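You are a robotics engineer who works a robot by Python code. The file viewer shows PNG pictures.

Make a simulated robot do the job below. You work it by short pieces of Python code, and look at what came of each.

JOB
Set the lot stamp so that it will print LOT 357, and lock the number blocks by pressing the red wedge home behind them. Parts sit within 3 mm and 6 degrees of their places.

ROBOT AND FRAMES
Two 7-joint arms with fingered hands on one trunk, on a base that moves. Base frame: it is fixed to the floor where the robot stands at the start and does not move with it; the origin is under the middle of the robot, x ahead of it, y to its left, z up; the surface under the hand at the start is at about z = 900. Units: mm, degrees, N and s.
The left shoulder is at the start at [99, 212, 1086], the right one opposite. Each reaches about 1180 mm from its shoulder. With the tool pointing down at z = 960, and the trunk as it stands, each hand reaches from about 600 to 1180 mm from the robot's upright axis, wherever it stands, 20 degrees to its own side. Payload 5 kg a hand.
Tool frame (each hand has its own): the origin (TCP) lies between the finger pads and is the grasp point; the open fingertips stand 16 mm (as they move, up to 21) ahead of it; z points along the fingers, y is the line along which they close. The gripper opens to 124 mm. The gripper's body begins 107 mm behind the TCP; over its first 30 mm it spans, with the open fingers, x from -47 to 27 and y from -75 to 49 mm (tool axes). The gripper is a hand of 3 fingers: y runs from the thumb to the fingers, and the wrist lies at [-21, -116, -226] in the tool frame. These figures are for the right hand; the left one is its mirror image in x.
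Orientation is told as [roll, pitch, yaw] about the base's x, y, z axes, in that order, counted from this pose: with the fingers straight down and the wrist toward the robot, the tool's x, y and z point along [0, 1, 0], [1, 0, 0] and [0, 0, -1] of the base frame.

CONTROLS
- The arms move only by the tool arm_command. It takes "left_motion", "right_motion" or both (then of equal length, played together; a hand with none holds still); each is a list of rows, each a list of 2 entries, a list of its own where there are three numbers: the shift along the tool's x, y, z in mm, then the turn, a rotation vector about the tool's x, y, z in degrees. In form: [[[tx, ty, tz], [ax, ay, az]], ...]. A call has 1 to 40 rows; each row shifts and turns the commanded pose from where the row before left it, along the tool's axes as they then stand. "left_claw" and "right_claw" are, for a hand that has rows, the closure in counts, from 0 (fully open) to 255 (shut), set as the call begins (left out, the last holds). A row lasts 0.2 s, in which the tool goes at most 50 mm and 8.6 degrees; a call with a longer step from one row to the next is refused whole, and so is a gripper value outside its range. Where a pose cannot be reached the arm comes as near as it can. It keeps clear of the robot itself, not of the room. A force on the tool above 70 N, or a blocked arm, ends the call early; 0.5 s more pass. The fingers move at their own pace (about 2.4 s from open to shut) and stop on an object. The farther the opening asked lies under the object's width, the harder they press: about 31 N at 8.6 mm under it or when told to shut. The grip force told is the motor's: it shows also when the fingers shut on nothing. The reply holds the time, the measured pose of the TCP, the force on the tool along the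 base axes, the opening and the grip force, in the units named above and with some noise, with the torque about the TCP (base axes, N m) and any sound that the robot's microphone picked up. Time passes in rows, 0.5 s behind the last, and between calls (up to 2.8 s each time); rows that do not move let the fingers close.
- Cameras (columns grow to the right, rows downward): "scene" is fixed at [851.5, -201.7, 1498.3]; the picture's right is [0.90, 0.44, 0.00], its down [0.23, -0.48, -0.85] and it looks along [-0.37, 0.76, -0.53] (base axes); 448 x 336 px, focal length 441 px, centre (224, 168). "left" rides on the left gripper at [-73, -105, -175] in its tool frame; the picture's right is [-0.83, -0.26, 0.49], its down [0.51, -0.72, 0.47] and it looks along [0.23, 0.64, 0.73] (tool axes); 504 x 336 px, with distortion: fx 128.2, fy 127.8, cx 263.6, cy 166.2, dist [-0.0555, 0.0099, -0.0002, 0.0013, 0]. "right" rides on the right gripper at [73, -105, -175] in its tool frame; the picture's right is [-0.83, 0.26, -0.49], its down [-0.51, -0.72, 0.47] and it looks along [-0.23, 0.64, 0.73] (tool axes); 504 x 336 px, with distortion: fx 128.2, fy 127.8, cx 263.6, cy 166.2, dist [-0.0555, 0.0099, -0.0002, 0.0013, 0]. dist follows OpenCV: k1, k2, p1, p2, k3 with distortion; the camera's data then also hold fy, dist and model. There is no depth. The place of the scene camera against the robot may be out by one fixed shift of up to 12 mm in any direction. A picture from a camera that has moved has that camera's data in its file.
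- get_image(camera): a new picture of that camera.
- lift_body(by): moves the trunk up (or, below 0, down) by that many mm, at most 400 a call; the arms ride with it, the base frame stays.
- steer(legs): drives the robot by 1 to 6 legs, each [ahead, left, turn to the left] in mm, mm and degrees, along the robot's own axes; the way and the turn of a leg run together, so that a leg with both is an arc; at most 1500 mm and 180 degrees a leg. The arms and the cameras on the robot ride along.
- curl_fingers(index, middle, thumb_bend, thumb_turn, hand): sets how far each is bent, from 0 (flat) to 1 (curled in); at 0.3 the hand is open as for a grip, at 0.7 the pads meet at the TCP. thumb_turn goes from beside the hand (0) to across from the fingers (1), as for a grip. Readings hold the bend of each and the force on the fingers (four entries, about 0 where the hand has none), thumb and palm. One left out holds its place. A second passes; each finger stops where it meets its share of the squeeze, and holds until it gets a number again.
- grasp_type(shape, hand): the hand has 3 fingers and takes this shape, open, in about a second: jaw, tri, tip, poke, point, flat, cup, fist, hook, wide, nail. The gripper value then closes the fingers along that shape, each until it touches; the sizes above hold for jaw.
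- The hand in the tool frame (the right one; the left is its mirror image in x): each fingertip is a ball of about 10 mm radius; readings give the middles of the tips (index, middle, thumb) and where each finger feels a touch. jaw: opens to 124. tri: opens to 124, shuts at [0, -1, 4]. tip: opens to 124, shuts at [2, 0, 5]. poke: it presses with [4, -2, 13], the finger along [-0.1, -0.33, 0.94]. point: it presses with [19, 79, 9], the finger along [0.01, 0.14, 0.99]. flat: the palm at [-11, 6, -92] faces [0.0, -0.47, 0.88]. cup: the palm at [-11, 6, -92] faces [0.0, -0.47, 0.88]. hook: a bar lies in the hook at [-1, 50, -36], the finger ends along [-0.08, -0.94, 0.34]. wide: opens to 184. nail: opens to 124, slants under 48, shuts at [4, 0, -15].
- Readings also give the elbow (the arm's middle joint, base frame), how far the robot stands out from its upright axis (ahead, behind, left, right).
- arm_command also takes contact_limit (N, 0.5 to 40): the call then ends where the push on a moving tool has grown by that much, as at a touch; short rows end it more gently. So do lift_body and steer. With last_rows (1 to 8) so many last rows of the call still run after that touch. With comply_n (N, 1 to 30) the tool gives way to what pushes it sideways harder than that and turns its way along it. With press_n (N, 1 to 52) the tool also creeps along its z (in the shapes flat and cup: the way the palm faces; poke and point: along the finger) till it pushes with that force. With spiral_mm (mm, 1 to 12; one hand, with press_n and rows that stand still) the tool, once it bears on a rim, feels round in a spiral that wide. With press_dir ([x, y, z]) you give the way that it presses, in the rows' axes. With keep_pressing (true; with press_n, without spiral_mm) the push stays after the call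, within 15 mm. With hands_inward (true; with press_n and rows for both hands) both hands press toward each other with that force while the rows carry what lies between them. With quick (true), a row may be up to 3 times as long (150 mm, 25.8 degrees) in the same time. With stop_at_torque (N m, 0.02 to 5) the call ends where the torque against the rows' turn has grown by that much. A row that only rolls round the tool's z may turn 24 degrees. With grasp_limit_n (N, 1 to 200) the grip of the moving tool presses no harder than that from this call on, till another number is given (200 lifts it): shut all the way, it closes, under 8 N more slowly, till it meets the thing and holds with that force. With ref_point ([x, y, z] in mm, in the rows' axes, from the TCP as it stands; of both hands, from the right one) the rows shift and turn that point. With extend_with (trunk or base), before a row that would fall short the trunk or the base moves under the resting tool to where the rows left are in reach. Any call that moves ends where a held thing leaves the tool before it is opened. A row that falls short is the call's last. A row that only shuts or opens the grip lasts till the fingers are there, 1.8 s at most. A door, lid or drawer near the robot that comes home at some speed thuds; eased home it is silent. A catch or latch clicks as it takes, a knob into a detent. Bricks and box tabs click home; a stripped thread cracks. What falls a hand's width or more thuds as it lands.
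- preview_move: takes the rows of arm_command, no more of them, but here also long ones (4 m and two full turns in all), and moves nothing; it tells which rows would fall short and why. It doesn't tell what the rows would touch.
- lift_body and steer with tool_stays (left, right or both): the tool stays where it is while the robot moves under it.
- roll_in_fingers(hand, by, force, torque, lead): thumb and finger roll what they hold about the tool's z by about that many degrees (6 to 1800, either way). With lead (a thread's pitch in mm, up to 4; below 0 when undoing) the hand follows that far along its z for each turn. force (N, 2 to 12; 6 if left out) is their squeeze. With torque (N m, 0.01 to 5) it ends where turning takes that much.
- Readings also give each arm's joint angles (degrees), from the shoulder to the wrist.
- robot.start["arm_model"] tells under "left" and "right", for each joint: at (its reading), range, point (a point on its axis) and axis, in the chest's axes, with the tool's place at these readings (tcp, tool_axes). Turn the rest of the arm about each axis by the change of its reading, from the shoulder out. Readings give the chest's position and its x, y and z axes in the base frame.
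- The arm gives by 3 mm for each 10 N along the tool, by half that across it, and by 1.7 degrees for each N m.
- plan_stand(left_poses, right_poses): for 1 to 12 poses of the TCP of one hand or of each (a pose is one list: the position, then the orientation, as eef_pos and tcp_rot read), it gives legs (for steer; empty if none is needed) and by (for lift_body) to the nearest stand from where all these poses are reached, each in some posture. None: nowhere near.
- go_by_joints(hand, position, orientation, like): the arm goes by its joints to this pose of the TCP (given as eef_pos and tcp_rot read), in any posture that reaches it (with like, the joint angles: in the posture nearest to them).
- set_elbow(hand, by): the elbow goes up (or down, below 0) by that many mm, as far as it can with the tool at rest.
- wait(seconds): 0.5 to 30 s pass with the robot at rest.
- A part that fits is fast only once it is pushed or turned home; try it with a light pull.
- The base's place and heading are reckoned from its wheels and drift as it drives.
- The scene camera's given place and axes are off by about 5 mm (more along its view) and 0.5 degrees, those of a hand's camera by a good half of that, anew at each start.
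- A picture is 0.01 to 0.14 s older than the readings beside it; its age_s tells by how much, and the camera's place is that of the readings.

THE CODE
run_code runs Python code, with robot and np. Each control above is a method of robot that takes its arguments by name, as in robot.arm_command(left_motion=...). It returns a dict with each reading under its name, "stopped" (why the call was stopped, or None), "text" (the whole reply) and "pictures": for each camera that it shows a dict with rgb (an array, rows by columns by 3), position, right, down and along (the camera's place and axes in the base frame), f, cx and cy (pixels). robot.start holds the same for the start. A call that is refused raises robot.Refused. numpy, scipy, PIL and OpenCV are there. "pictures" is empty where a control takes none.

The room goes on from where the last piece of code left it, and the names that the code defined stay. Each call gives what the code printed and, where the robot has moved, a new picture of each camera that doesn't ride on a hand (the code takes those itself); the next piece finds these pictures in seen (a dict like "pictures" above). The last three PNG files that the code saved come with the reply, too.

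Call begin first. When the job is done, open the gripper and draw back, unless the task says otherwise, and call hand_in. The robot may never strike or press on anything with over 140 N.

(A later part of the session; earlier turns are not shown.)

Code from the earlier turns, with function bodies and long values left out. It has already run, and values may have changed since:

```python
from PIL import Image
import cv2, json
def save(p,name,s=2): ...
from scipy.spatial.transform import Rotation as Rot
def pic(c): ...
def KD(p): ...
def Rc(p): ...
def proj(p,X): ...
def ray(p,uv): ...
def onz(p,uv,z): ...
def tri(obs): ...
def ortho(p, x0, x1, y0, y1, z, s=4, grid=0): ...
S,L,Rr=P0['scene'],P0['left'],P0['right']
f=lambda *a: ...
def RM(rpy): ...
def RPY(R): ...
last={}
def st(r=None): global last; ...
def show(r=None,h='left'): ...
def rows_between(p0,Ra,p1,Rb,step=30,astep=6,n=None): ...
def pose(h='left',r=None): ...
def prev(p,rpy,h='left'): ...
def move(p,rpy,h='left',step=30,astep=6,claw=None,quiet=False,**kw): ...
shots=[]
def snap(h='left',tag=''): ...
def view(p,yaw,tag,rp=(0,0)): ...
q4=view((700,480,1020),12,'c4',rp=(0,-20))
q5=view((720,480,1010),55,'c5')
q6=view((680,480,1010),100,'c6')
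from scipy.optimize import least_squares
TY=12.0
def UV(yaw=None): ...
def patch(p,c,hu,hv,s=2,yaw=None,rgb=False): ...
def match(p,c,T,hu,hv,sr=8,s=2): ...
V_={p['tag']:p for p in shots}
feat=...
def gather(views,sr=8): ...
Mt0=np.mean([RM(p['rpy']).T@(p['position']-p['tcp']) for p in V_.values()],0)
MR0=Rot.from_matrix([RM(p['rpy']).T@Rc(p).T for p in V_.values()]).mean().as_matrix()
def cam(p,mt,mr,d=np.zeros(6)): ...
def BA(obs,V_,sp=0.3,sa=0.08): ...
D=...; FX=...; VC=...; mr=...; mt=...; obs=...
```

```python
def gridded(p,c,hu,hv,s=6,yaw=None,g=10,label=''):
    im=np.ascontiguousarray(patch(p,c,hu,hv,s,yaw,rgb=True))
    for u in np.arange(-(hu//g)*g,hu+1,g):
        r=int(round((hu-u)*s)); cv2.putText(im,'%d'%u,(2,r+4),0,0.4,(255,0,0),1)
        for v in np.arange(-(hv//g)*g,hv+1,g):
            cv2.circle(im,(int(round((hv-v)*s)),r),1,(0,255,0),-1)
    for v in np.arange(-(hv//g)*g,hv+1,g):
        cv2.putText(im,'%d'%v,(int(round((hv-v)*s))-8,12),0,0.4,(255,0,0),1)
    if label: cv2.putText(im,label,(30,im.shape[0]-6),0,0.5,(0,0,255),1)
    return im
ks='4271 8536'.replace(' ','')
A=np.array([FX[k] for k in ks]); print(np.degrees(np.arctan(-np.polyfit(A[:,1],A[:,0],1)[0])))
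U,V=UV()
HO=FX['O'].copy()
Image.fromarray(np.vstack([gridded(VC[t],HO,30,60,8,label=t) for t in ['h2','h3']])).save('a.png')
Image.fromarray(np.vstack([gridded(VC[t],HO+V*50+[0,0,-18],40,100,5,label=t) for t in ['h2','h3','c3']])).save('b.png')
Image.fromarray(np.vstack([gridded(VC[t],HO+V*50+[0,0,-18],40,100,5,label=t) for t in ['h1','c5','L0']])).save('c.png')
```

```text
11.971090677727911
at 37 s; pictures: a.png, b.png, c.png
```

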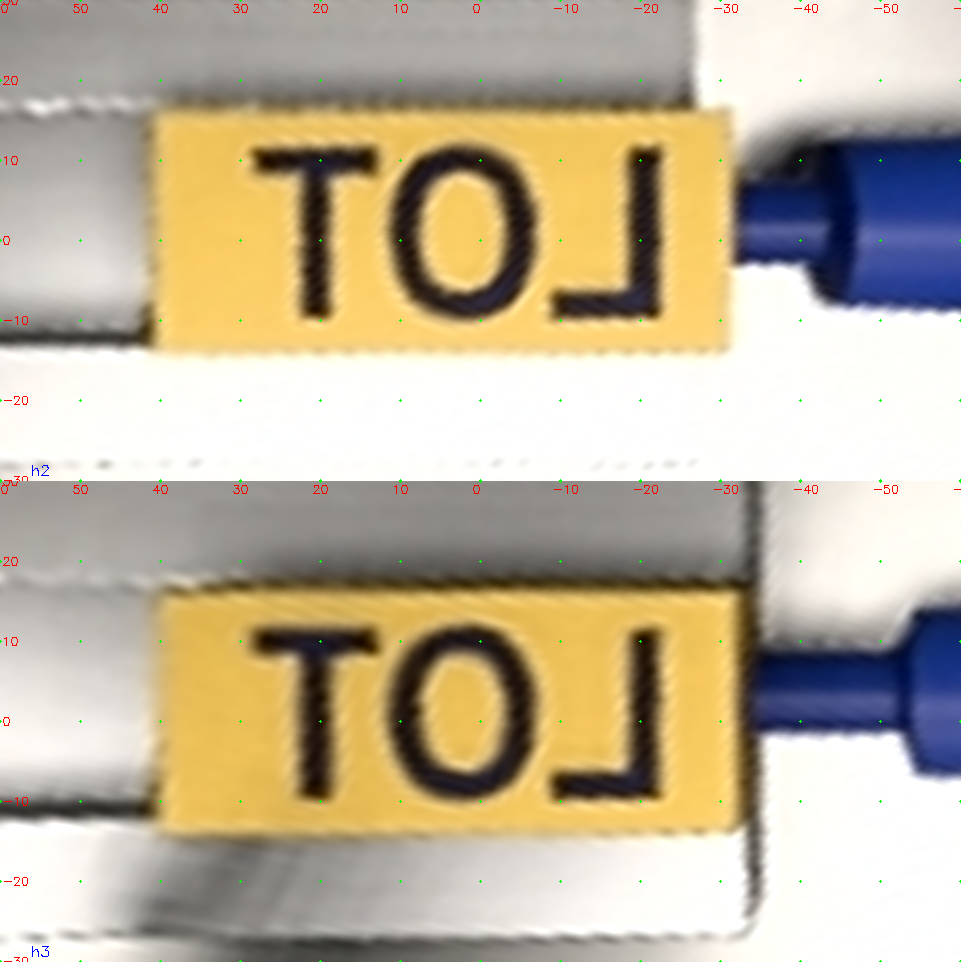

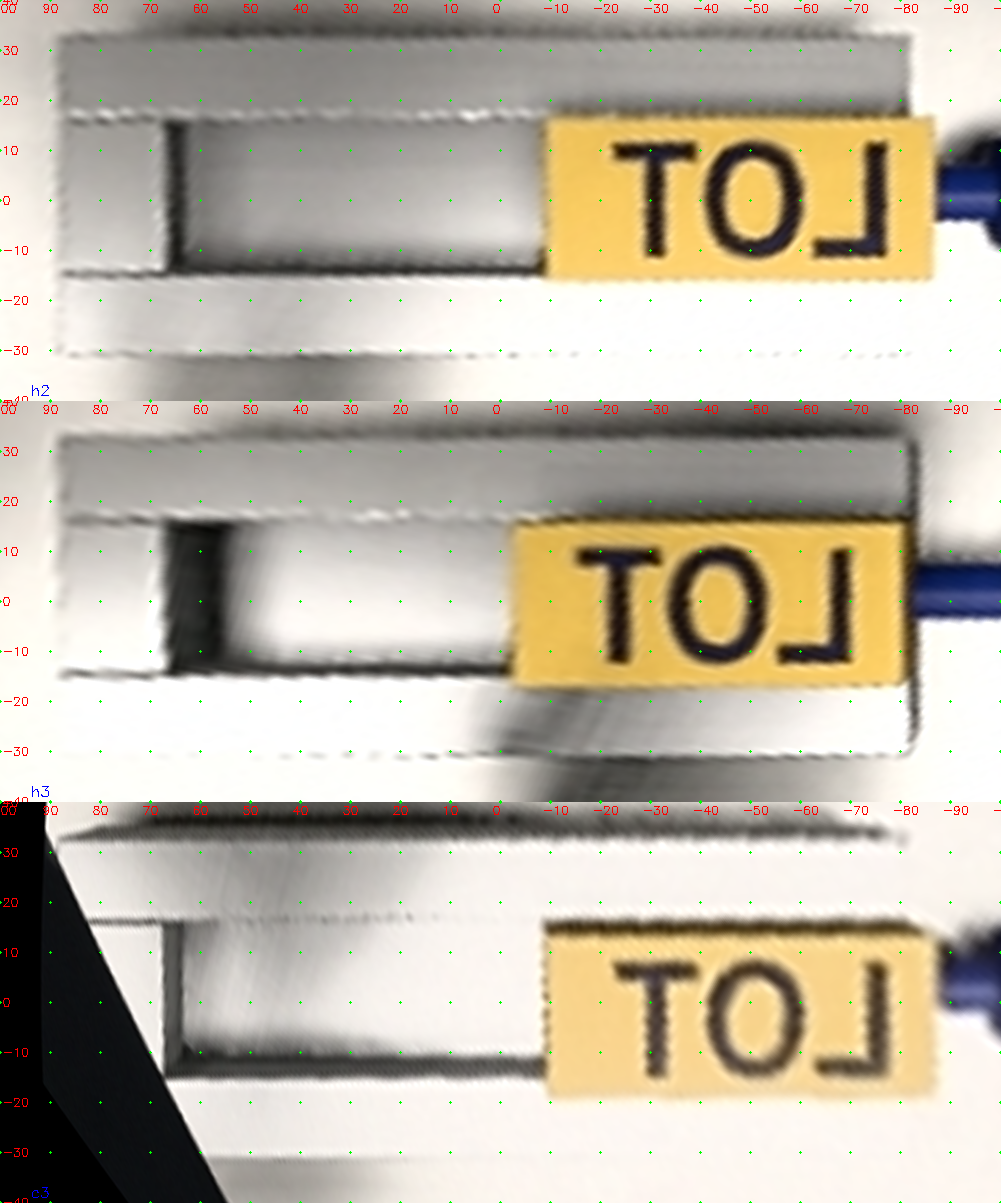

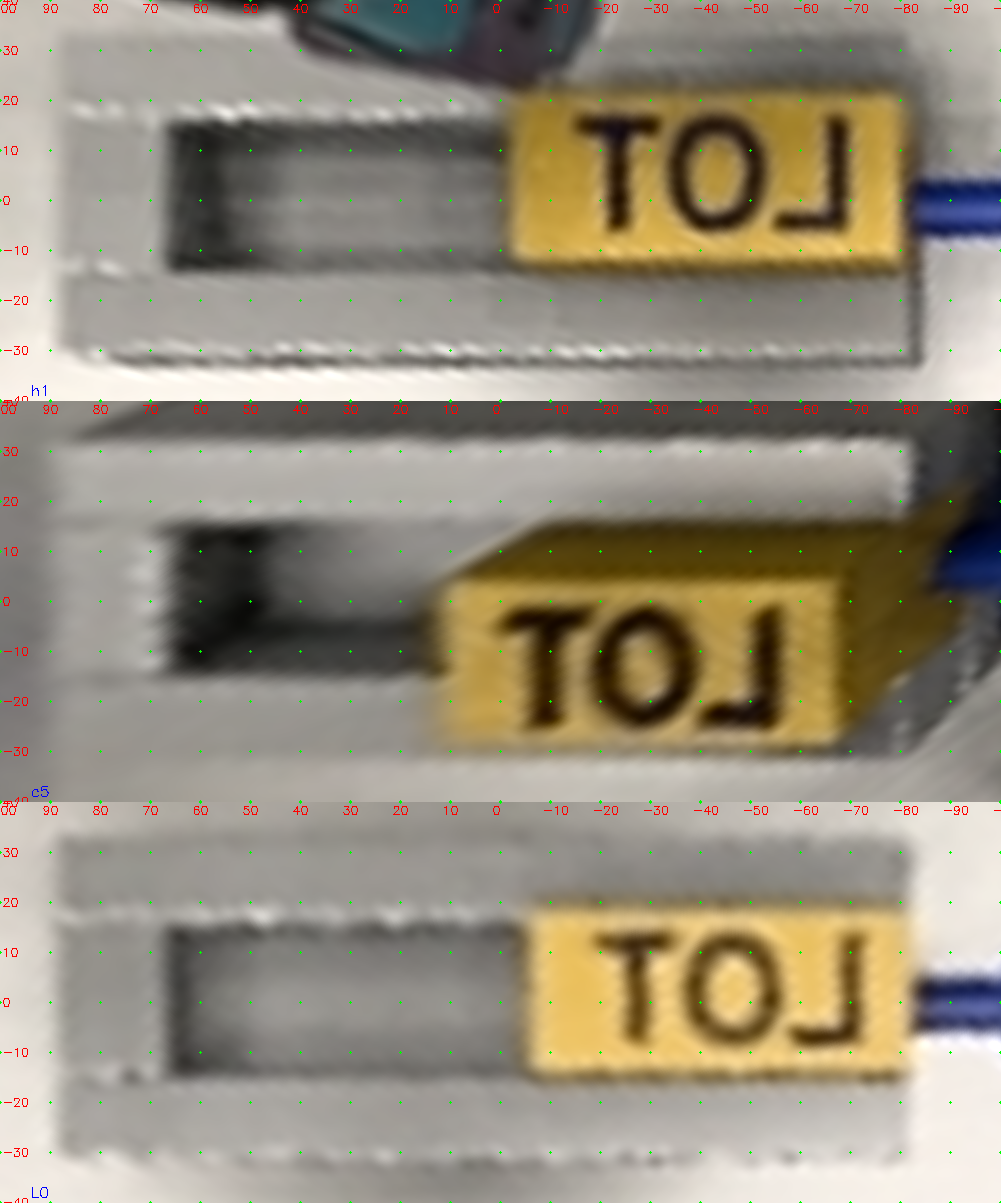

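```python
def crop(p,X,hw=18,s=10,label=''):
    u=proj(p,X)[0]; 
    M=np.array([[s,0,-(u[0]-hw)*s],[0,s,-(u[1]-hw)*s]])
    im=cv2.warpAffine(p['rgb'],M,(2*hw*s,2*hw*s),flags=cv2.INTER_CUBIC)
    cv2.putText(im,label,(4,16),0,0.5,(0,0,255),1); return im
def vcam(p,X,hw=30,s=6,label='',up=(0,0,1)):
    # virtual camera at p's place looking at X, s px/mm at X
    X=np.array(X,float);d=X-p['position'];dist=np.linalg.norm(d);d/=dist
    r=np.cross(d,up);r/=np.linalg.norm(r);dn=np.cross(d,r)
    a=np.arange(-hw,hw,1/s);aa,bb=np.meshgrid(a,a)
    uv=proj(p,X+aa.reshape(-1,1)*r+bb.reshape(-1,1)*dn).astype(np.float32)
    im=np.ascontiguousarray(cv2.remap(p['rgb'],uv[:,0].reshape(aa.shape),uv[:,1].reshape(aa.shape),cv2.INTER_CUBIC))
    cv2.putText(im,label+' u%.2f v%.2f z%.2f'%(d@U,d@V,d[2]),(4,16),0,0.5,(0,0,255),1); return im
W0=np.array([738,590,918.])
VC['S']=S;VC['R']=Rr
ims=[vcam(VC[t],W0,label=t) for t in ['h1','h2','h3','w1','r7','r53','c1','c3','c6','L0','S','R']]
Image.fromarray(np.vstack([np.hstack(ims[i:i+4]) for i in (0,4,8)])).save('a.png')
Image.fromarray(np.hstack([gridded(VC[t],[738,590,936],30,30,7,label=t) for t in ['w1','r7','c1']])).save('b.png')
```

```text
at 37 s; pictures: a.png, b.png
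```

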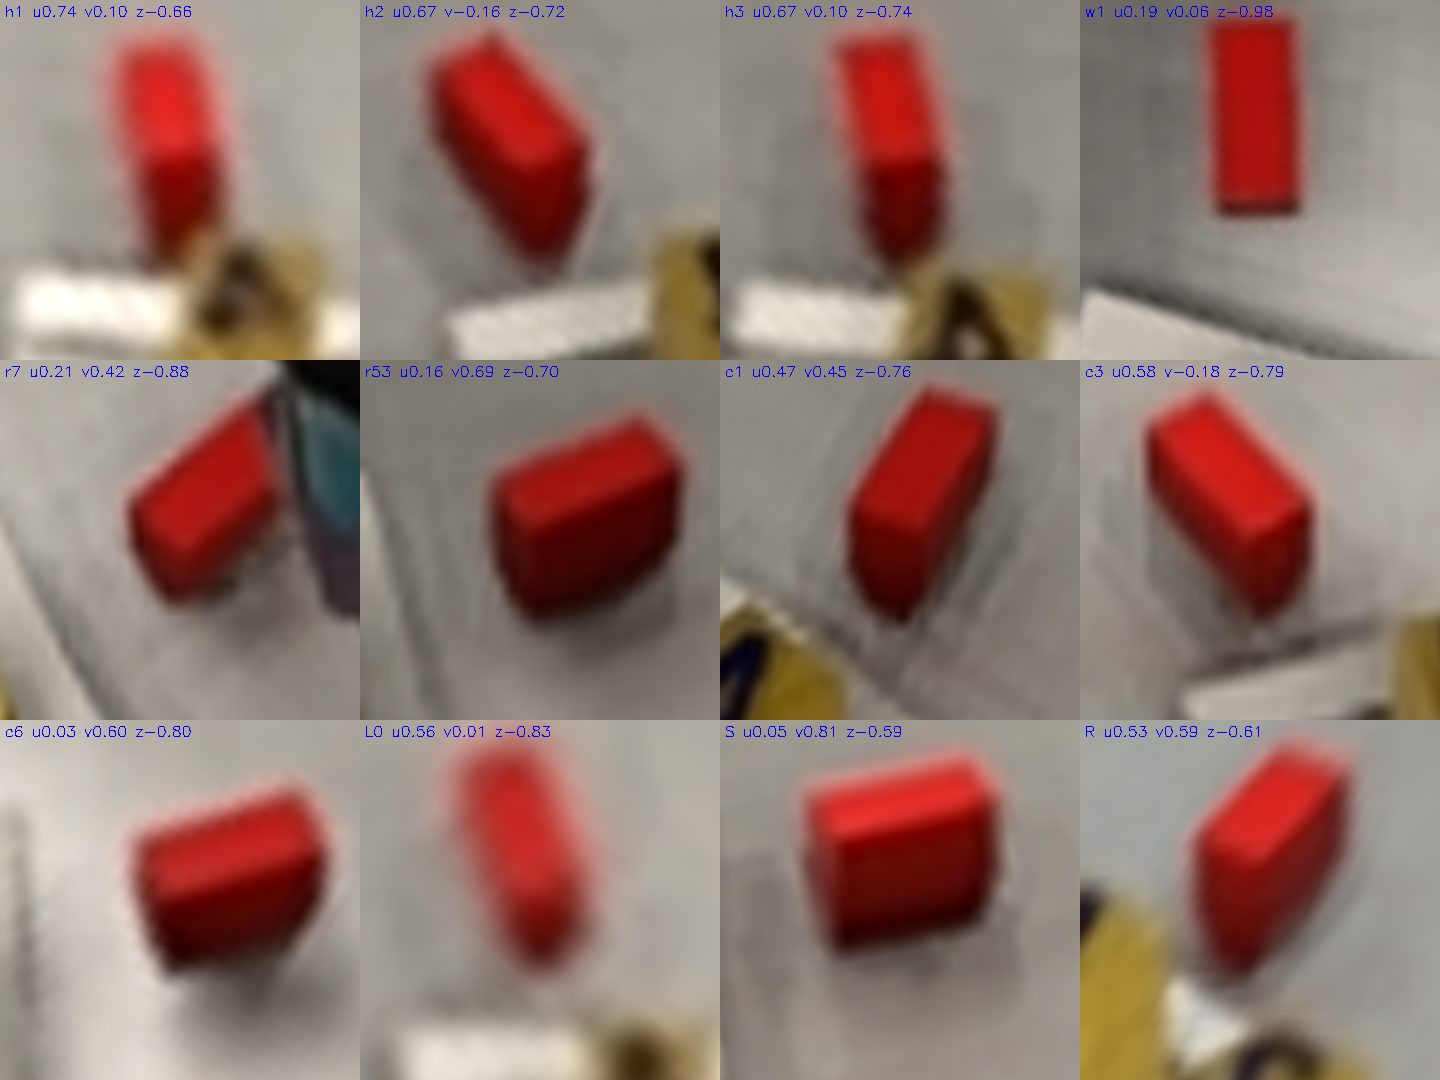

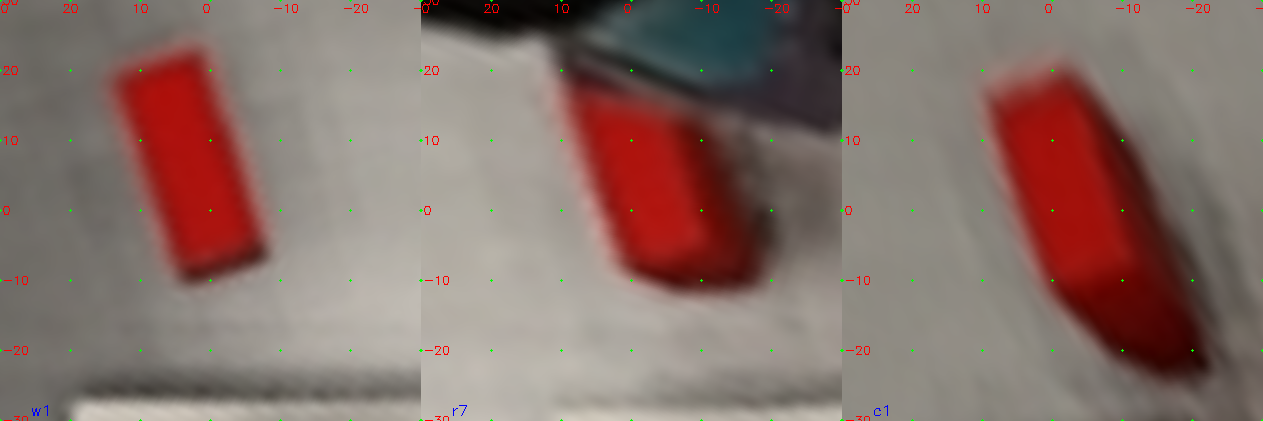

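```python
ims=[gridded(VC[t],FX[k],22,20,10,g=5,label=k+' '+t) for k,t in [('3','r53'),('5','r53'),('7','r7'),('3','c5'),('5','c5'),('7','w1')]]
Image.fromarray(np.vstack([np.hstack(ims[:3]),np.hstack(ims[3:])])).save('a.png')
from scipy.spatial import ConvexHull
def redness(im):
    im=im.astype(float)+8; return (im[...,0]-im[...,1])/(im[...,0]+im[...,1])
def wverts(x):
    cx,cy,zt,yaw,ln,wt,zs,b0,b1=x
    u,v=UV(yaw);c=np.array([cx,cy,0])
    return np.array([c+u*s*ln/2+v*a+[0,0,z] for s in(-1,1) for a,z in[(wt/2,zt),(-wt/2,zt),(wt/2,zs),(-wt/2,zs),(b0,901),(-b1,901)]])
def sil(p,verts,uu):
    uv=proj(p,verts);eq=ConvexHull(uv).equations
    d=(uu@eq[:,:2].T+eq[:,2]).max(1); return 1/(1+np.exp(np.clip(d/0.35,-30,30)))
dat=[]
for t in ['h2','w1','r53','c1','c3','c6']:
    p=VC[t];u=proj(p,W0)[0].round().astype(int);ys,xs=np.mgrid[u[1]-16:u[1]+17,u[0]-16:u[0]+17]
    im=p['rgb'][ys,xs].astype(float); rd=redness(im); 
    m=np.clip(rd/0.7,0,1); ok=~((im[...,1]-im[...,2])>15)
    ok=cv2.erode(ok.astype(np.uint8),np.ones((3,3)))>0
    dat.append((p,np.stack([xs[ok],ys[ok]],1).astype(float),m[ok]))
s=least_squares(lambda x:np.concatenate([sil(p,wverts(x),uu)-m for p,uu,m in dat]),[745,592,930,30,30,13,915,4,4],diff_step=None,x_scale=1,loss='soft_l1',f_scale=0.3)
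print(np.round(s.x,1));WX=s.x
ims=[]
for t in ['h2','w1','r53','c1','c3','c6','h3','r7']:
    p=VC[t];im=crop(p,W0,16,10,t);u=proj(p,W0)[0]
    for q in proj(p,wverts(WX)): cv2.circle(im,tuple(((q-u+16)*10).astype(int).tolist()),2,(0,255,0),-1)
    ims.append(im)
Image.fromarray(np.vstack([np.hstack(ims[:4]),np.hstack(ims[4:])])).save('b.png')
```

```text
[746.4 595.4 929.1  30.2  27.2  13.5 914.6   1.7   2.3]
at 37 s; pictures: a.png, b.png
```

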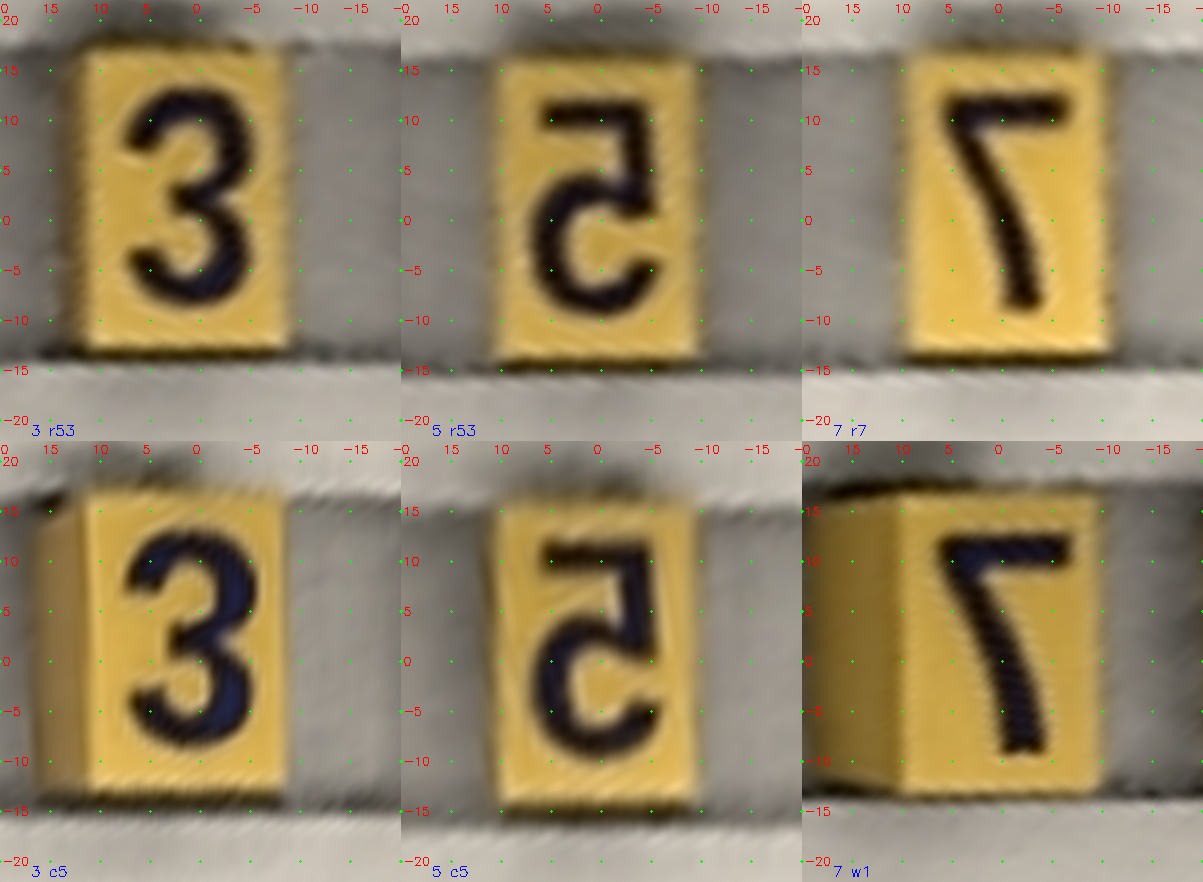

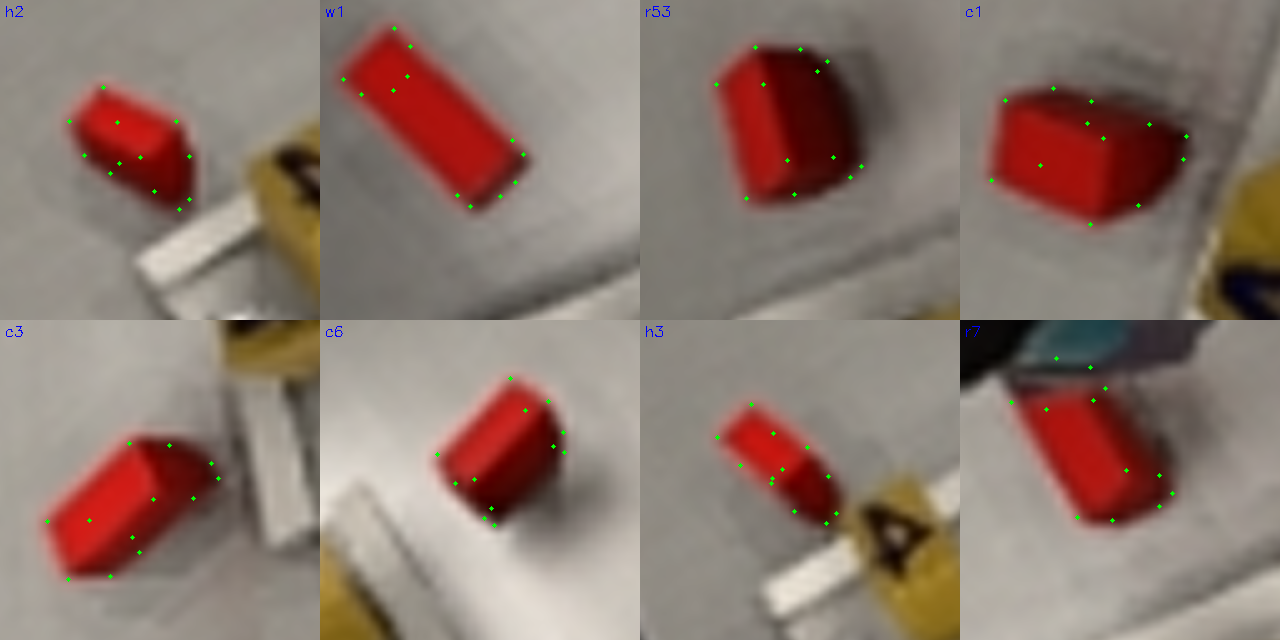

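```python
B={'3':FX['3']+U*2.0+V*1.3,'5':FX['5']+U*1.1+V*0.3,'7':FX['7']+U*1.8-V*0.3}
print(B)
r=move((700,400,1030),[0,0,12]);print(r['left_elbow'],r['left_joint angles'])
def prevpath(pts,h='left'):
    p0,Ra=pose(h);rows=[]
    for p,rpy in pts:
        Rb=RM(rpy);rows+=rows_between(p0,Ra,p,Rb,step=150,astep=20);p0,Ra=np.array(p,float),Rb
    return len(rows),robot.preview_move(**{h+'_motion':rows})['text']
b=B['3']
for y in (-120,-140,-168):
    print(y,prevpath([((b[0],b[1],1030),[0,0,-78]),((b[0],b[1],1030),[0,0,y]),((b[0],b[1],944),[0,0,y])]))
print(prevpath([((620,420,1000),[0,0,80]),((620,420,935),[0,0,80])]))
print(prevpath([((620,420,1000),[0,0,-100]),((620,420,935),[0,0,-100])]))
Image.fromarray(np.vstack([gridded(VC[t],[B['5'][0],B['5'][1],z],40,100,4,label=t+' %d'%z) for t,z in [('r53',918),('c4',918),('c5',918)]])).save('a.png')
```

```text
{'3': array([745.29967579, 291.78408153, 945.84423525]), '5': array([735.89138748, 336.49724542, 946.03397574]), '7': array([706.8920414 , 471.50190685, 946.28492782])}
t 40.9 stop None pos [699.2, 400.7, 1029.6] rot [0.0, 0.2, 11.8] F [-0.2, 0.2, -0.9] M [0.0, -0.01, 0.03] w 57.0 g 0.0
[231.8, 667.0, 1242.9] [137.9, 75.2, -103.7, 117.5, 65.0, -70.2, 58.7]
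-120 (9, 'every row is in reach\nleft fingertips at the last pose, as now bent (base frame): [[727.0, 259.0, 939.0], [759.0, 289.0, 1000.0], [765.0, 325.0, 940.0]]')
-140 (10, 'every row is in reach\nleft fingertips at the last pose, as now bent (base frame): [[717.0, 267.0, 939.0], [757.0, 284.0, 1000.0], [775.0, 317.0, 940.0]]')
-168 (11, 'every row is in reach\nleft fingertips at the last pose, as now bent (base frame): [[708.0, 284.0, 939.0], [752.0, 280.0, 1000.0], [784.0, 300.0, 940.0]]')
(5, 'every row is in reach\nleft fingertips at the last pose, as now bent (base frame): [[627.0, 457.0, 930.0], [607.0, 418.0, 991.0], [613.0, 381.0, 931.0]]')
(7, 'every row is in reach\nleft fingertips at the last pose, as now bent (base frame): [[613.0, 382.0, 930.0], [634.0, 421.0, 991.0], [627.0, 458.0, 931.0]]')
at 41 s; pictures: scene, a.png
```

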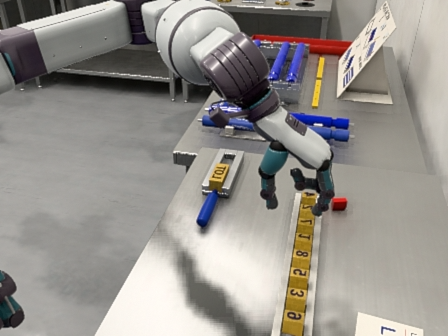

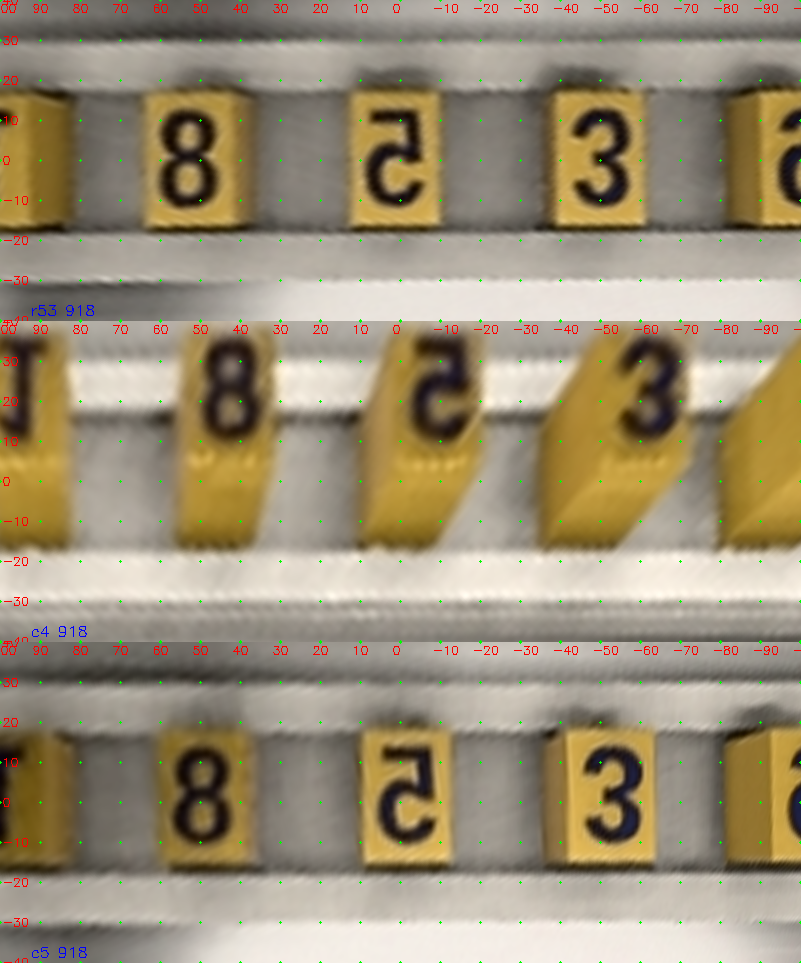

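```python
def H(u,v,z): 
    p=HO+U*(1.1+u)+V*v; return np.array([p[0],p[1],z])
def fine(p,rpy,h='left',tol=0.35,n=3,**kw):
    for i in range(n):
        st(robot.wait(seconds=0.5))
        p0,Ra=pose(h)
        e=np.linalg.norm(p0-p);a=np.degrees(np.linalg.norm(Rot.from_matrix(Ra.T@RM(rpy)).as_rotvec()))
        if e<tol and a<0.25:break
        move(p,rpy,h,step=10,quiet=True,**kw)
    show(None,h)
r=move(H(0,80,1000),[0,0,12],claw=192);print(r['left_elbow'],r['left_joint angles'],r['left_fingertips'])
r=move(H(0,80,955),[0,0,12],step=15)
fine(H(0,80,955),[0,0,12])
r=move(H(0,80,936),[0,0,12],step=1,contact_limit=2.5);print(r['text'])
p=snap(tag='t1');save(p,'a.png',3)
```

```text
t 43.8 stop None pos [461.9, 632.2, 1000.2] rot [-0.1, -0.1, 12.2] F [0.2, -0.5, -0.1] M [-0.03, 0.06, -0.02] w 27.9 g 0.0
[-88.8, 654.6, 1121.5] [142.5, 116.6, -100.4, 124.3, 74.3, -68.9, 21.5] [[-1.9, 25.1, 5.4], [13.0, -4.2, -57.1], [1.6, -25.5, 3.5]]
t 45.0 stop None pos [460.5, 631.6, 955.2] rot [0.0, 0.2, 12.3] F [1.2, 1.1, 0.0] M [0.05, 0.04, 0.0] w 27.9 g 0.1
t 48.0 stop None pos [460.7, 631.3, 954.2] rot [-0.1, 0.2, 12.3] F [0.0, -0.2, -0.2] M [0.0, 0.01, -0.01] w 27.9 g 0.1
t 51.2 stop stopped in row 14 (left hand): the force on the tool changed by as much as was asked; the commanded pose now lies on the row's line, as far along as the tool got pos [460.7, 632.0, 944.7] rot [0.0, 0.1, 11.8] F [0.3, -0.4, -0.2] M [0.0, -0.04, -0.04] w 28.4 g 0.1
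time_s: 51.2
left_eef_pos: [460.7, 632.0, 944.7]
left_tcp_rot: [0.0, 0.1, 11.8]
left_wrist_force: [0.3, -0.4, -0.2]
left_moment: [0.0, -0.04, -0.04]
left_width: 28.4
left_grasp_force: 0.1
left_shape: tip
left_bend: [0.59, 0.93, 0.61, 1.0]
left_finger forces: [0.6, 0.0, 0.0, 0.0, 0.0, 0.0]
left_fingertips: [[-0.9, 25.0, 4.5], [13.0, -4.2, -57.1], [1.6, -25.5, 3.5]]
left_touch: [[-5.3, 28.2, 17.1], -, -]
left_joint angles: [138.9, 117.4, -104.7, 124.3, 71.0, -61.6, 22.1]
left_elbow: [-95.9, 653.6, 1125.7]
right_eef_pos: [558.4, -89.6, 1245.1]
right_tcp_rot: [0.0, 0.0, 0.0]
right_wrist_force: [0.9, 0.1, 0.0]
right_moment: [0.02, -0.03, 0.01]
right_width: 123.8
right_grasp_force: 0.0
right_shape: jaw
right_bend: [0.3, 0.3, 0.3, 0.97]
right_finger forces: [0.0, 0.0, 0.0, 0.0, 0.1, 0.0]
right_fingertips: [[8.9, 71.5, 4.3], [-16.0, 72.0, 5.1], [-0.2, -72.2, 1.8]]
right_joint angles: [143.0, 46.2, -73.6, 128.3, 85.9, -100.8, 80.2]
right_elbow: [405.7, -533.4, 1342.3]
left joints allow a turn about the tool's z of: [160.0, -100.0]
trunk travel left (down, up): [-390.0, 173.0]
robot x, y, heading: [0.9, 1.1, 0.1]
stands out: [655.0, 274.0, 749.0, 619.0]
chest position: [62.7, -1.0, 1206.2]
chest axes: [[0.8631, 0.0, -0.505], [0.0, 1.0, 0.0], [0.505, 0.0, 0.8631]]
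stopped in row 14 (left hand): the force on the tool changed by as much as was asked; the commanded pose now lies on the row's line, as far along as the tool got
at 51 s; pictures: scene, a.png
```

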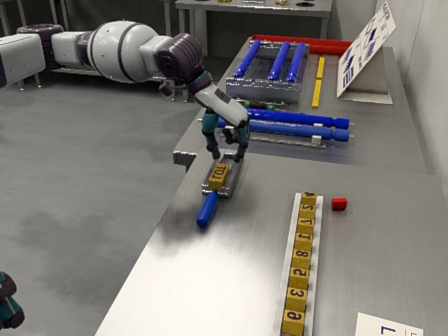

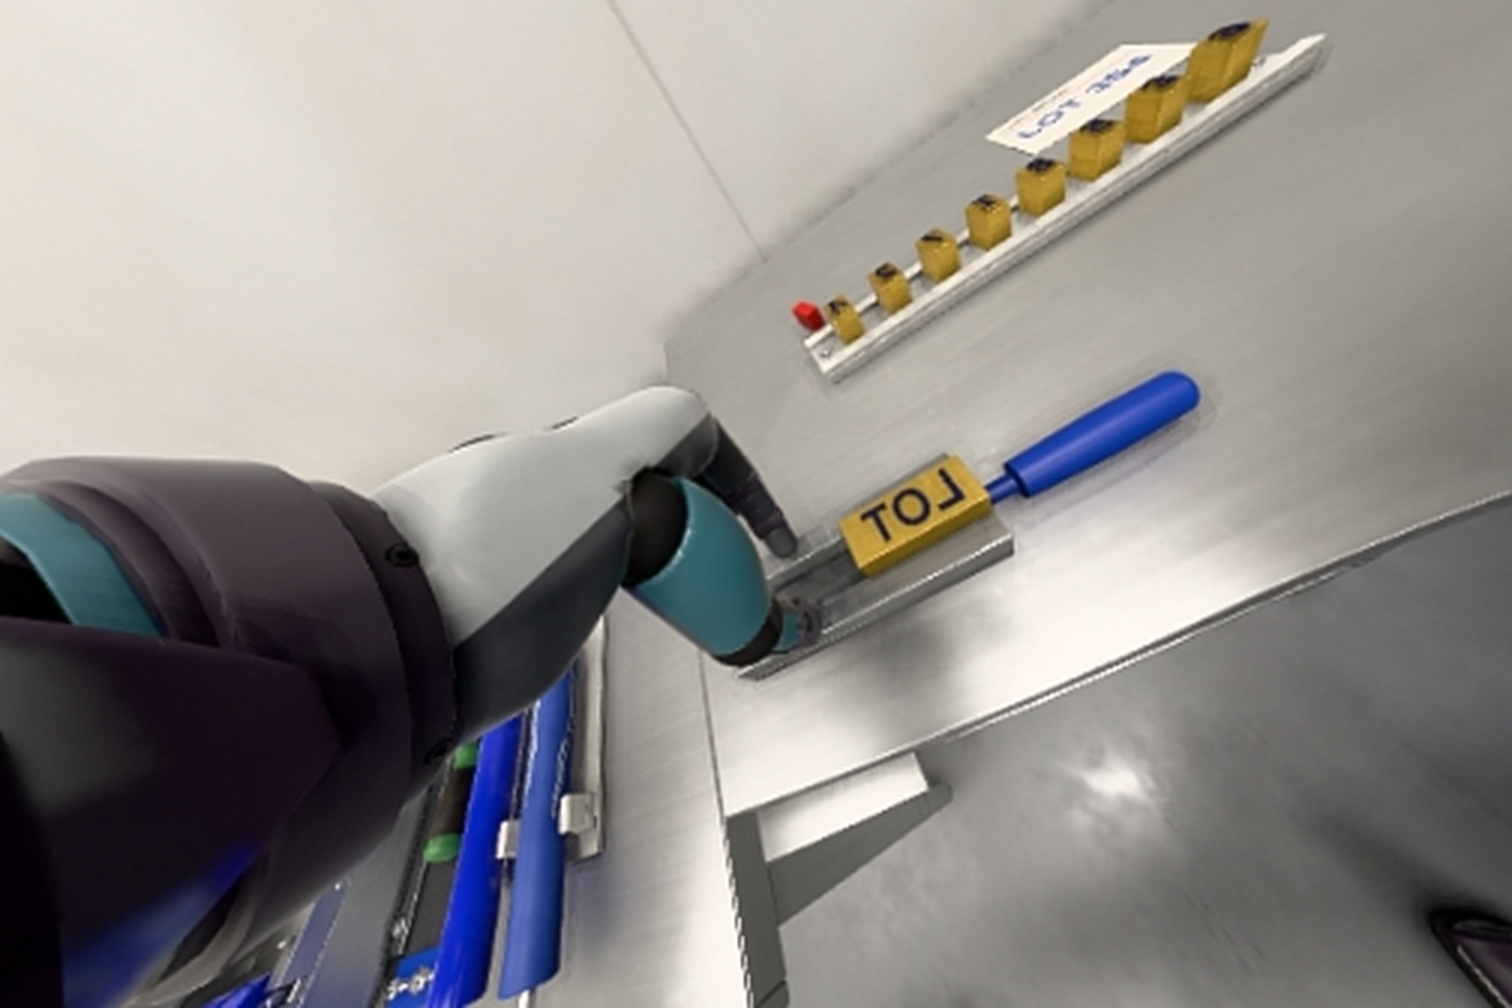

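```python
def avg(n=4,h='left'):
    global last
    rs=[robot.wait(seconds=0.5) for i in range(n)]
    r=dict(rs[-1])
    r[h+'_eef_pos']=np.round(np.mean([q[h+'_eef_pos'] for q in rs],0),2)
    r[h+'_tcp_rot']=np.round(RPY(Rot.from_matrix([RM(q[h+'_tcp_rot']) for q in rs]).mean().as_matrix()),2)
    r[h+'_wrist_force']=np.round(np.mean([q[h+'_wrist_force'] for q in rs],0),2)
    r[h+'_fingertips']=np.round(np.mean([q[h+'_fingertips'] for q in rs],0),1)
    r['sd']=np.round(np.std([q[h+'_eef_pos'] for q in rs],0),2)
    last=r;return r
def fine(p,rpy,h='left',tol=0.35,n=3,**kw):
    for i in range(n+1):
        avg(3,h)
        p0,Ra=pose(h)
        e=np.linalg.norm(p0-p);a=np.degrees(np.linalg.norm(Rot.from_matrix(Ra.T@RM(rpy)).as_rotvec()))
        if (e<tol and a<0.25) or i==n:break
        move(p,rpy,h,step=10,quiet=True,**kw)
    show(None,h)
r=move(H(0,80,1020),[0,0,12],step=15)
r=move((700,380,1020),[0,0,-78],claw=160);print(r['left_elbow'],r['left_joint angles'])
b=B['3']
print(prev((b[0],b[1],1000),[0,0,-168]))
r=move((b[0],b[1],1000),[0,0,-168]);print(r['left_elbow'],r['left_joint angles'],r['left_fingertips'])
fine(np.array([b[0],b[1],1000]),[0,0,-168]);print(last['sd'])
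p=snap(tag='g3');save(p,'a.png',3)
```

```text
t 52.9 stop None pos [461.6, 632.6, 1020.2] rot [0.1, 0.1, 12.3] F [0.6, -0.5, -0.3] M [0.01, 0.01, 0.01] w 28.4 g 0.1
t 57.2 stop None pos [700.0, 377.7, 1019.5] rot [0.3, 0.2, -78.0] F [-0.8, -0.3, -0.5] M [0.0, -0.02, -0.02] w 42.6 g 0.1
[282.7, 646.1, 1245.8] [132.3, 68.9, -101.9, 94.1, 125.3, -68.6, -59.4]
every row is in reach
left fingertips at the last pose, as now bent (base frame): [[711.0, 285.0, 995.0], [751.0, 280.0, 1057.0], [777.0, 299.0, 996.0]]
t 61.1 stop None pos [744.7, 291.4, 1000.6] rot [0.0, -0.2, -168.1] F [0.2, -0.3, 0.0] M [0.0, 0.02, -0.01] w 42.6 g 0.2
[469.0, 489.1, 1255.4] [129.8, 39.6, -104.0, 71.7, 125.8, -112.0, -133.2] [[0.5, 33.6, 5.3], [13.0, -4.2, -57.1], [-0.5, -33.9, 4.3]]
t 69.3 stop None pos [745.27 291.2  998.83] rot [   0.    -0.2 -168. ] F [-0.5   0.33 -0.07] M [-0.04, 0.0, 0.03] w 42.6 g 0.1
[0.05 0.   0.05]
at 69 s; pictures: scene, a.png
```

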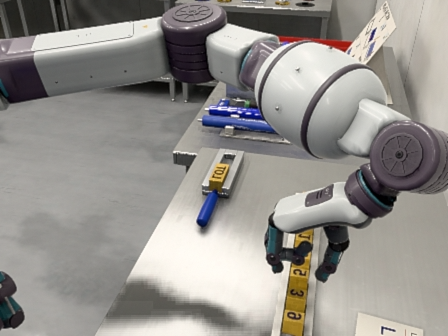

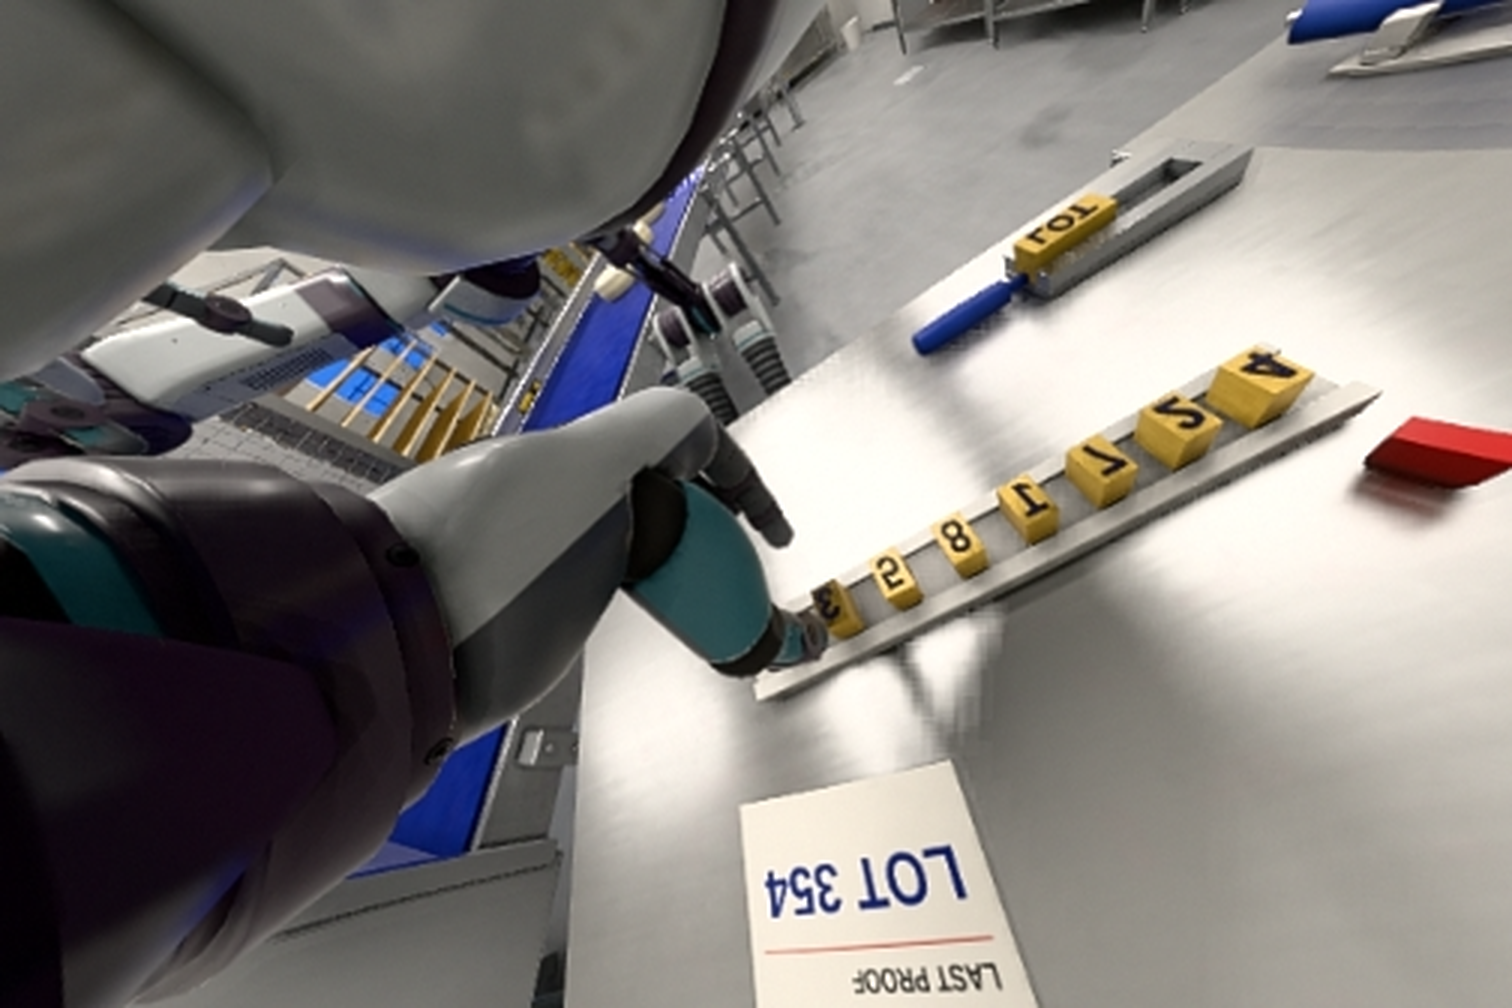

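```python
for t in ['t1','g3']:
    V_[t]=[p for p in shots if p['tag']==t][-1]; VC[t]=cam(V_[t],mt,mr)
VL={t:VC[t] for t in V_}
obs=gather(VL,4)
old=dict(FX)
mt,mr,FX,D=BA(obs,V_)
for t,p in V_.items(): VC[t]=cam(p,mt,mr,D[t])
print(mt,mr)
for k in FX: print(k,np.round(FX[k],1),np.round(FX[k]-old[k],2))
for t in ['t1','g3']: print(t,np.round(D[t],2),[k for k,tt,u,s in obs if tt==t])
Image.fromarray(np.hstack([gridded(cam(V_['g3'],mt,mr),B[k],22,20,10,g=5,label=k) for k in '357'])).save('a.png')
```

```text
rms 0.5704454300449391 sd mount [0.31 0.37 1.36 0.06 0.07 0.06 0.24 0.26 1.4 ]
[ 0.32639658 -1.67637985 -3.29666965] [-0.12236444  0.42959381 -0.0277968 ]
4 [686.5 560.8 945.9] [ 0.06  0.11 -0.53]
2 [696.4 515.5 945.9] [ 0.08 -0.   -0.32]
7 [705.2 471.4 946. ] [ 0.1  -0.   -0.26]
1 [715.  425.9 946. ] [ 0.11 -0.02 -0.23]
8 [725.1 379.7 946. ] [ 0.12 -0.05 -0.18]
5 [735.  335.9 945.8] [ 0.12 -0.08 -0.19]
3 [743.7 289.9 945.7] [ 0.13 -0.16 -0.15]
6 [753.3 244.9 945.8] [ 0.15 -0.24 -0.19]
T [473.  575.1 945.7] [-0.11  0.06 -0.37]
O [476.9 553.7 945.7] [-0.08  0.09 -0.28]
L [480.5 533.4 945.7] [-0.1   0.09 -0.36]
cO [894.  295.6 901.4] [ 0.58 -0.26 -0.23]
c3 [896.8 248.8 900.8] [ 0.32 -0.23 -0.  ]
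c4 [898.5 213.1 901.2] [ 0.58 -0.46 -0.23]
t1 [ 0.11 -0.15  0.17 -0.04 -0.06 -0.02] ['4', 'T', 'O', 'L', 'c4']
g3 [-0.08 -0.02 -0.08  0.01  0.02  0.02] ['4', '2', '7', '1', '8', '5', 'T', 'O', 'L', 'cO', 'c3', 'c4']
at 69 s; pictures: a.png
```

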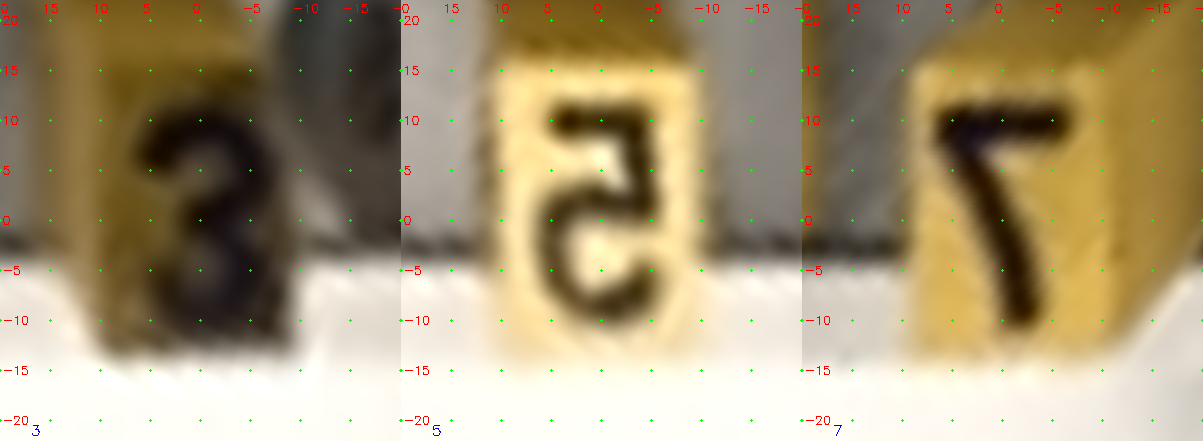

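```python
HO=FX['O'].copy()
B={'3':FX['3']+U*2.0+V*1.3,'5':FX['5']+U*1.1+V*0.3,'7':FX['7']+U*1.8-V*0.3}
b=B['3']
r=move((b[0],b[1],965),[0,0,-168],step=8)
avg(2);show()
r=move((b[0],b[1],943),[0,0,-168],step=3,contact_limit=4)
avg(2);show();print(b,last['left_joint angles'],last['left_finger forces'],last['left_fingertips'])
p=snap(tag='g3b');Image.fromarray(crop(cam(p,mt,mr),b,50,8)).save('a.png')
```

```text
t 70.7 stop None pos [746.4, 291.6, 965.4] rot [0.3, 0.2, -168.0] F [0.2, -0.3, 0.2] M [0.02, 0.04, -0.01] w 42.6 g 0.0
t 71.7 stop None pos [746.5 291.7 965.7] rot [   0.3    0.2 -168. ] F [-0.8 -1.   0. ] M [0.02, -0.02, 0.01] w 42.6 g 0.1
t 73.7 stop None pos [746.1, 290.8, 942.1] rot [0.3, 0.2, -168.0] F [-1.1, -0.5, -0.4] M [-0.01, 0.03, -0.01] w 42.6 g 0.0
t 74.8 stop None pos [746.1 290.8 942.5] rot [   0.3    0.2 -168. ] F [0.   0.55 0.25] M [-0.01, -0.01, -0.01] w 42.6 g 0.0
[745.4315986  291.62833745 945.69505781] [125.6, 39.7, -104.1, 71.8, 123.1, -108.2, -134.8] [0.1, 0.0, 0.0, 0.1, 0.0, 0.1] [[  0.5  33.6   5.3]
 [ 13.   -4.2 -57.1]
 [ -0.5 -33.9   4.3]]
at 75 s; pictures: scene, a.png
```

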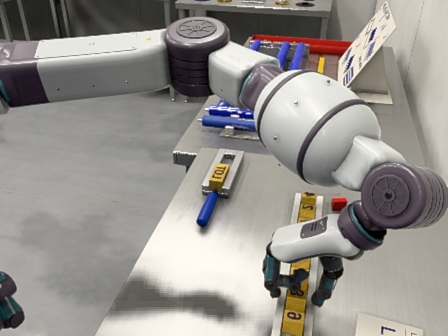

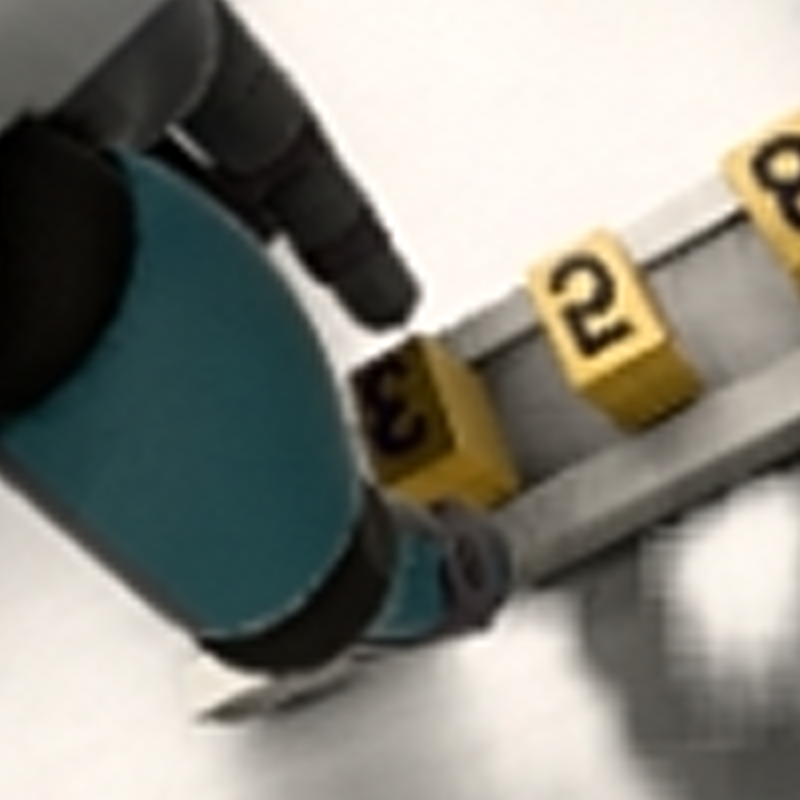

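```python
Z=[[0,0,0],[0,0,0]]
def hand(r=None): 
    r=r or last; print('  tips',np.array(r['left_fingertips']).tolist(),'ff',r['left_finger forces'],'touch',r.get('left_touch'),[l for l in r['text'].split('\n') if 'sound' in l or 'heard' in l or 'click' in l])
r=st(robot.arm_command(left_motion=[Z]*6,left_claw=255,grasp_limit_n=12));show();hand()
avg(2);show();hand()
p=snap(tag='g3c');Image.fromarray(crop(cam(p,mt,mr),b,50,8)).save('a.png')
```

```text
t 77.0 stop None pos [746.2, 290.8, 942.0] rot [0.3, 0.2, -168.0] F [-0.5, 0.3, -0.4] M [-0.01, 0.01, 0.01] w 24.7 g 12.5
  tips [[-2.2, 20.0, 4.8], [12.7, -4.2, -70.9], [0.2, -24.5, 2.1]] ff [11.7, 0.1, 0.1, 0.0, 11.8, 0.0] touch [[-1.4, 14.3, 5.3], None, [-0.5, -15.3, 3.9]] []
t 78.1 stop None pos [746.2 290.8 942. ] rot [   0.3    0.2 -168. ] F [0.35 0.45 0.4 ] M [-0.01, 0.01, 0.01] w 24.7 g 12.4
  tips [[-2.2, 20.0, 4.8], [13.0, -3.1, -71.1], [0.2, -24.5, 2.1]] ff [11.7, 0.0, 0.1, 0.0, 11.7, 0.0] touch [[-2.7, 13.9, 4.4], None, [-0.2, -16.4, 2.6]] []
at 78 s; pictures: scene, a.png
```

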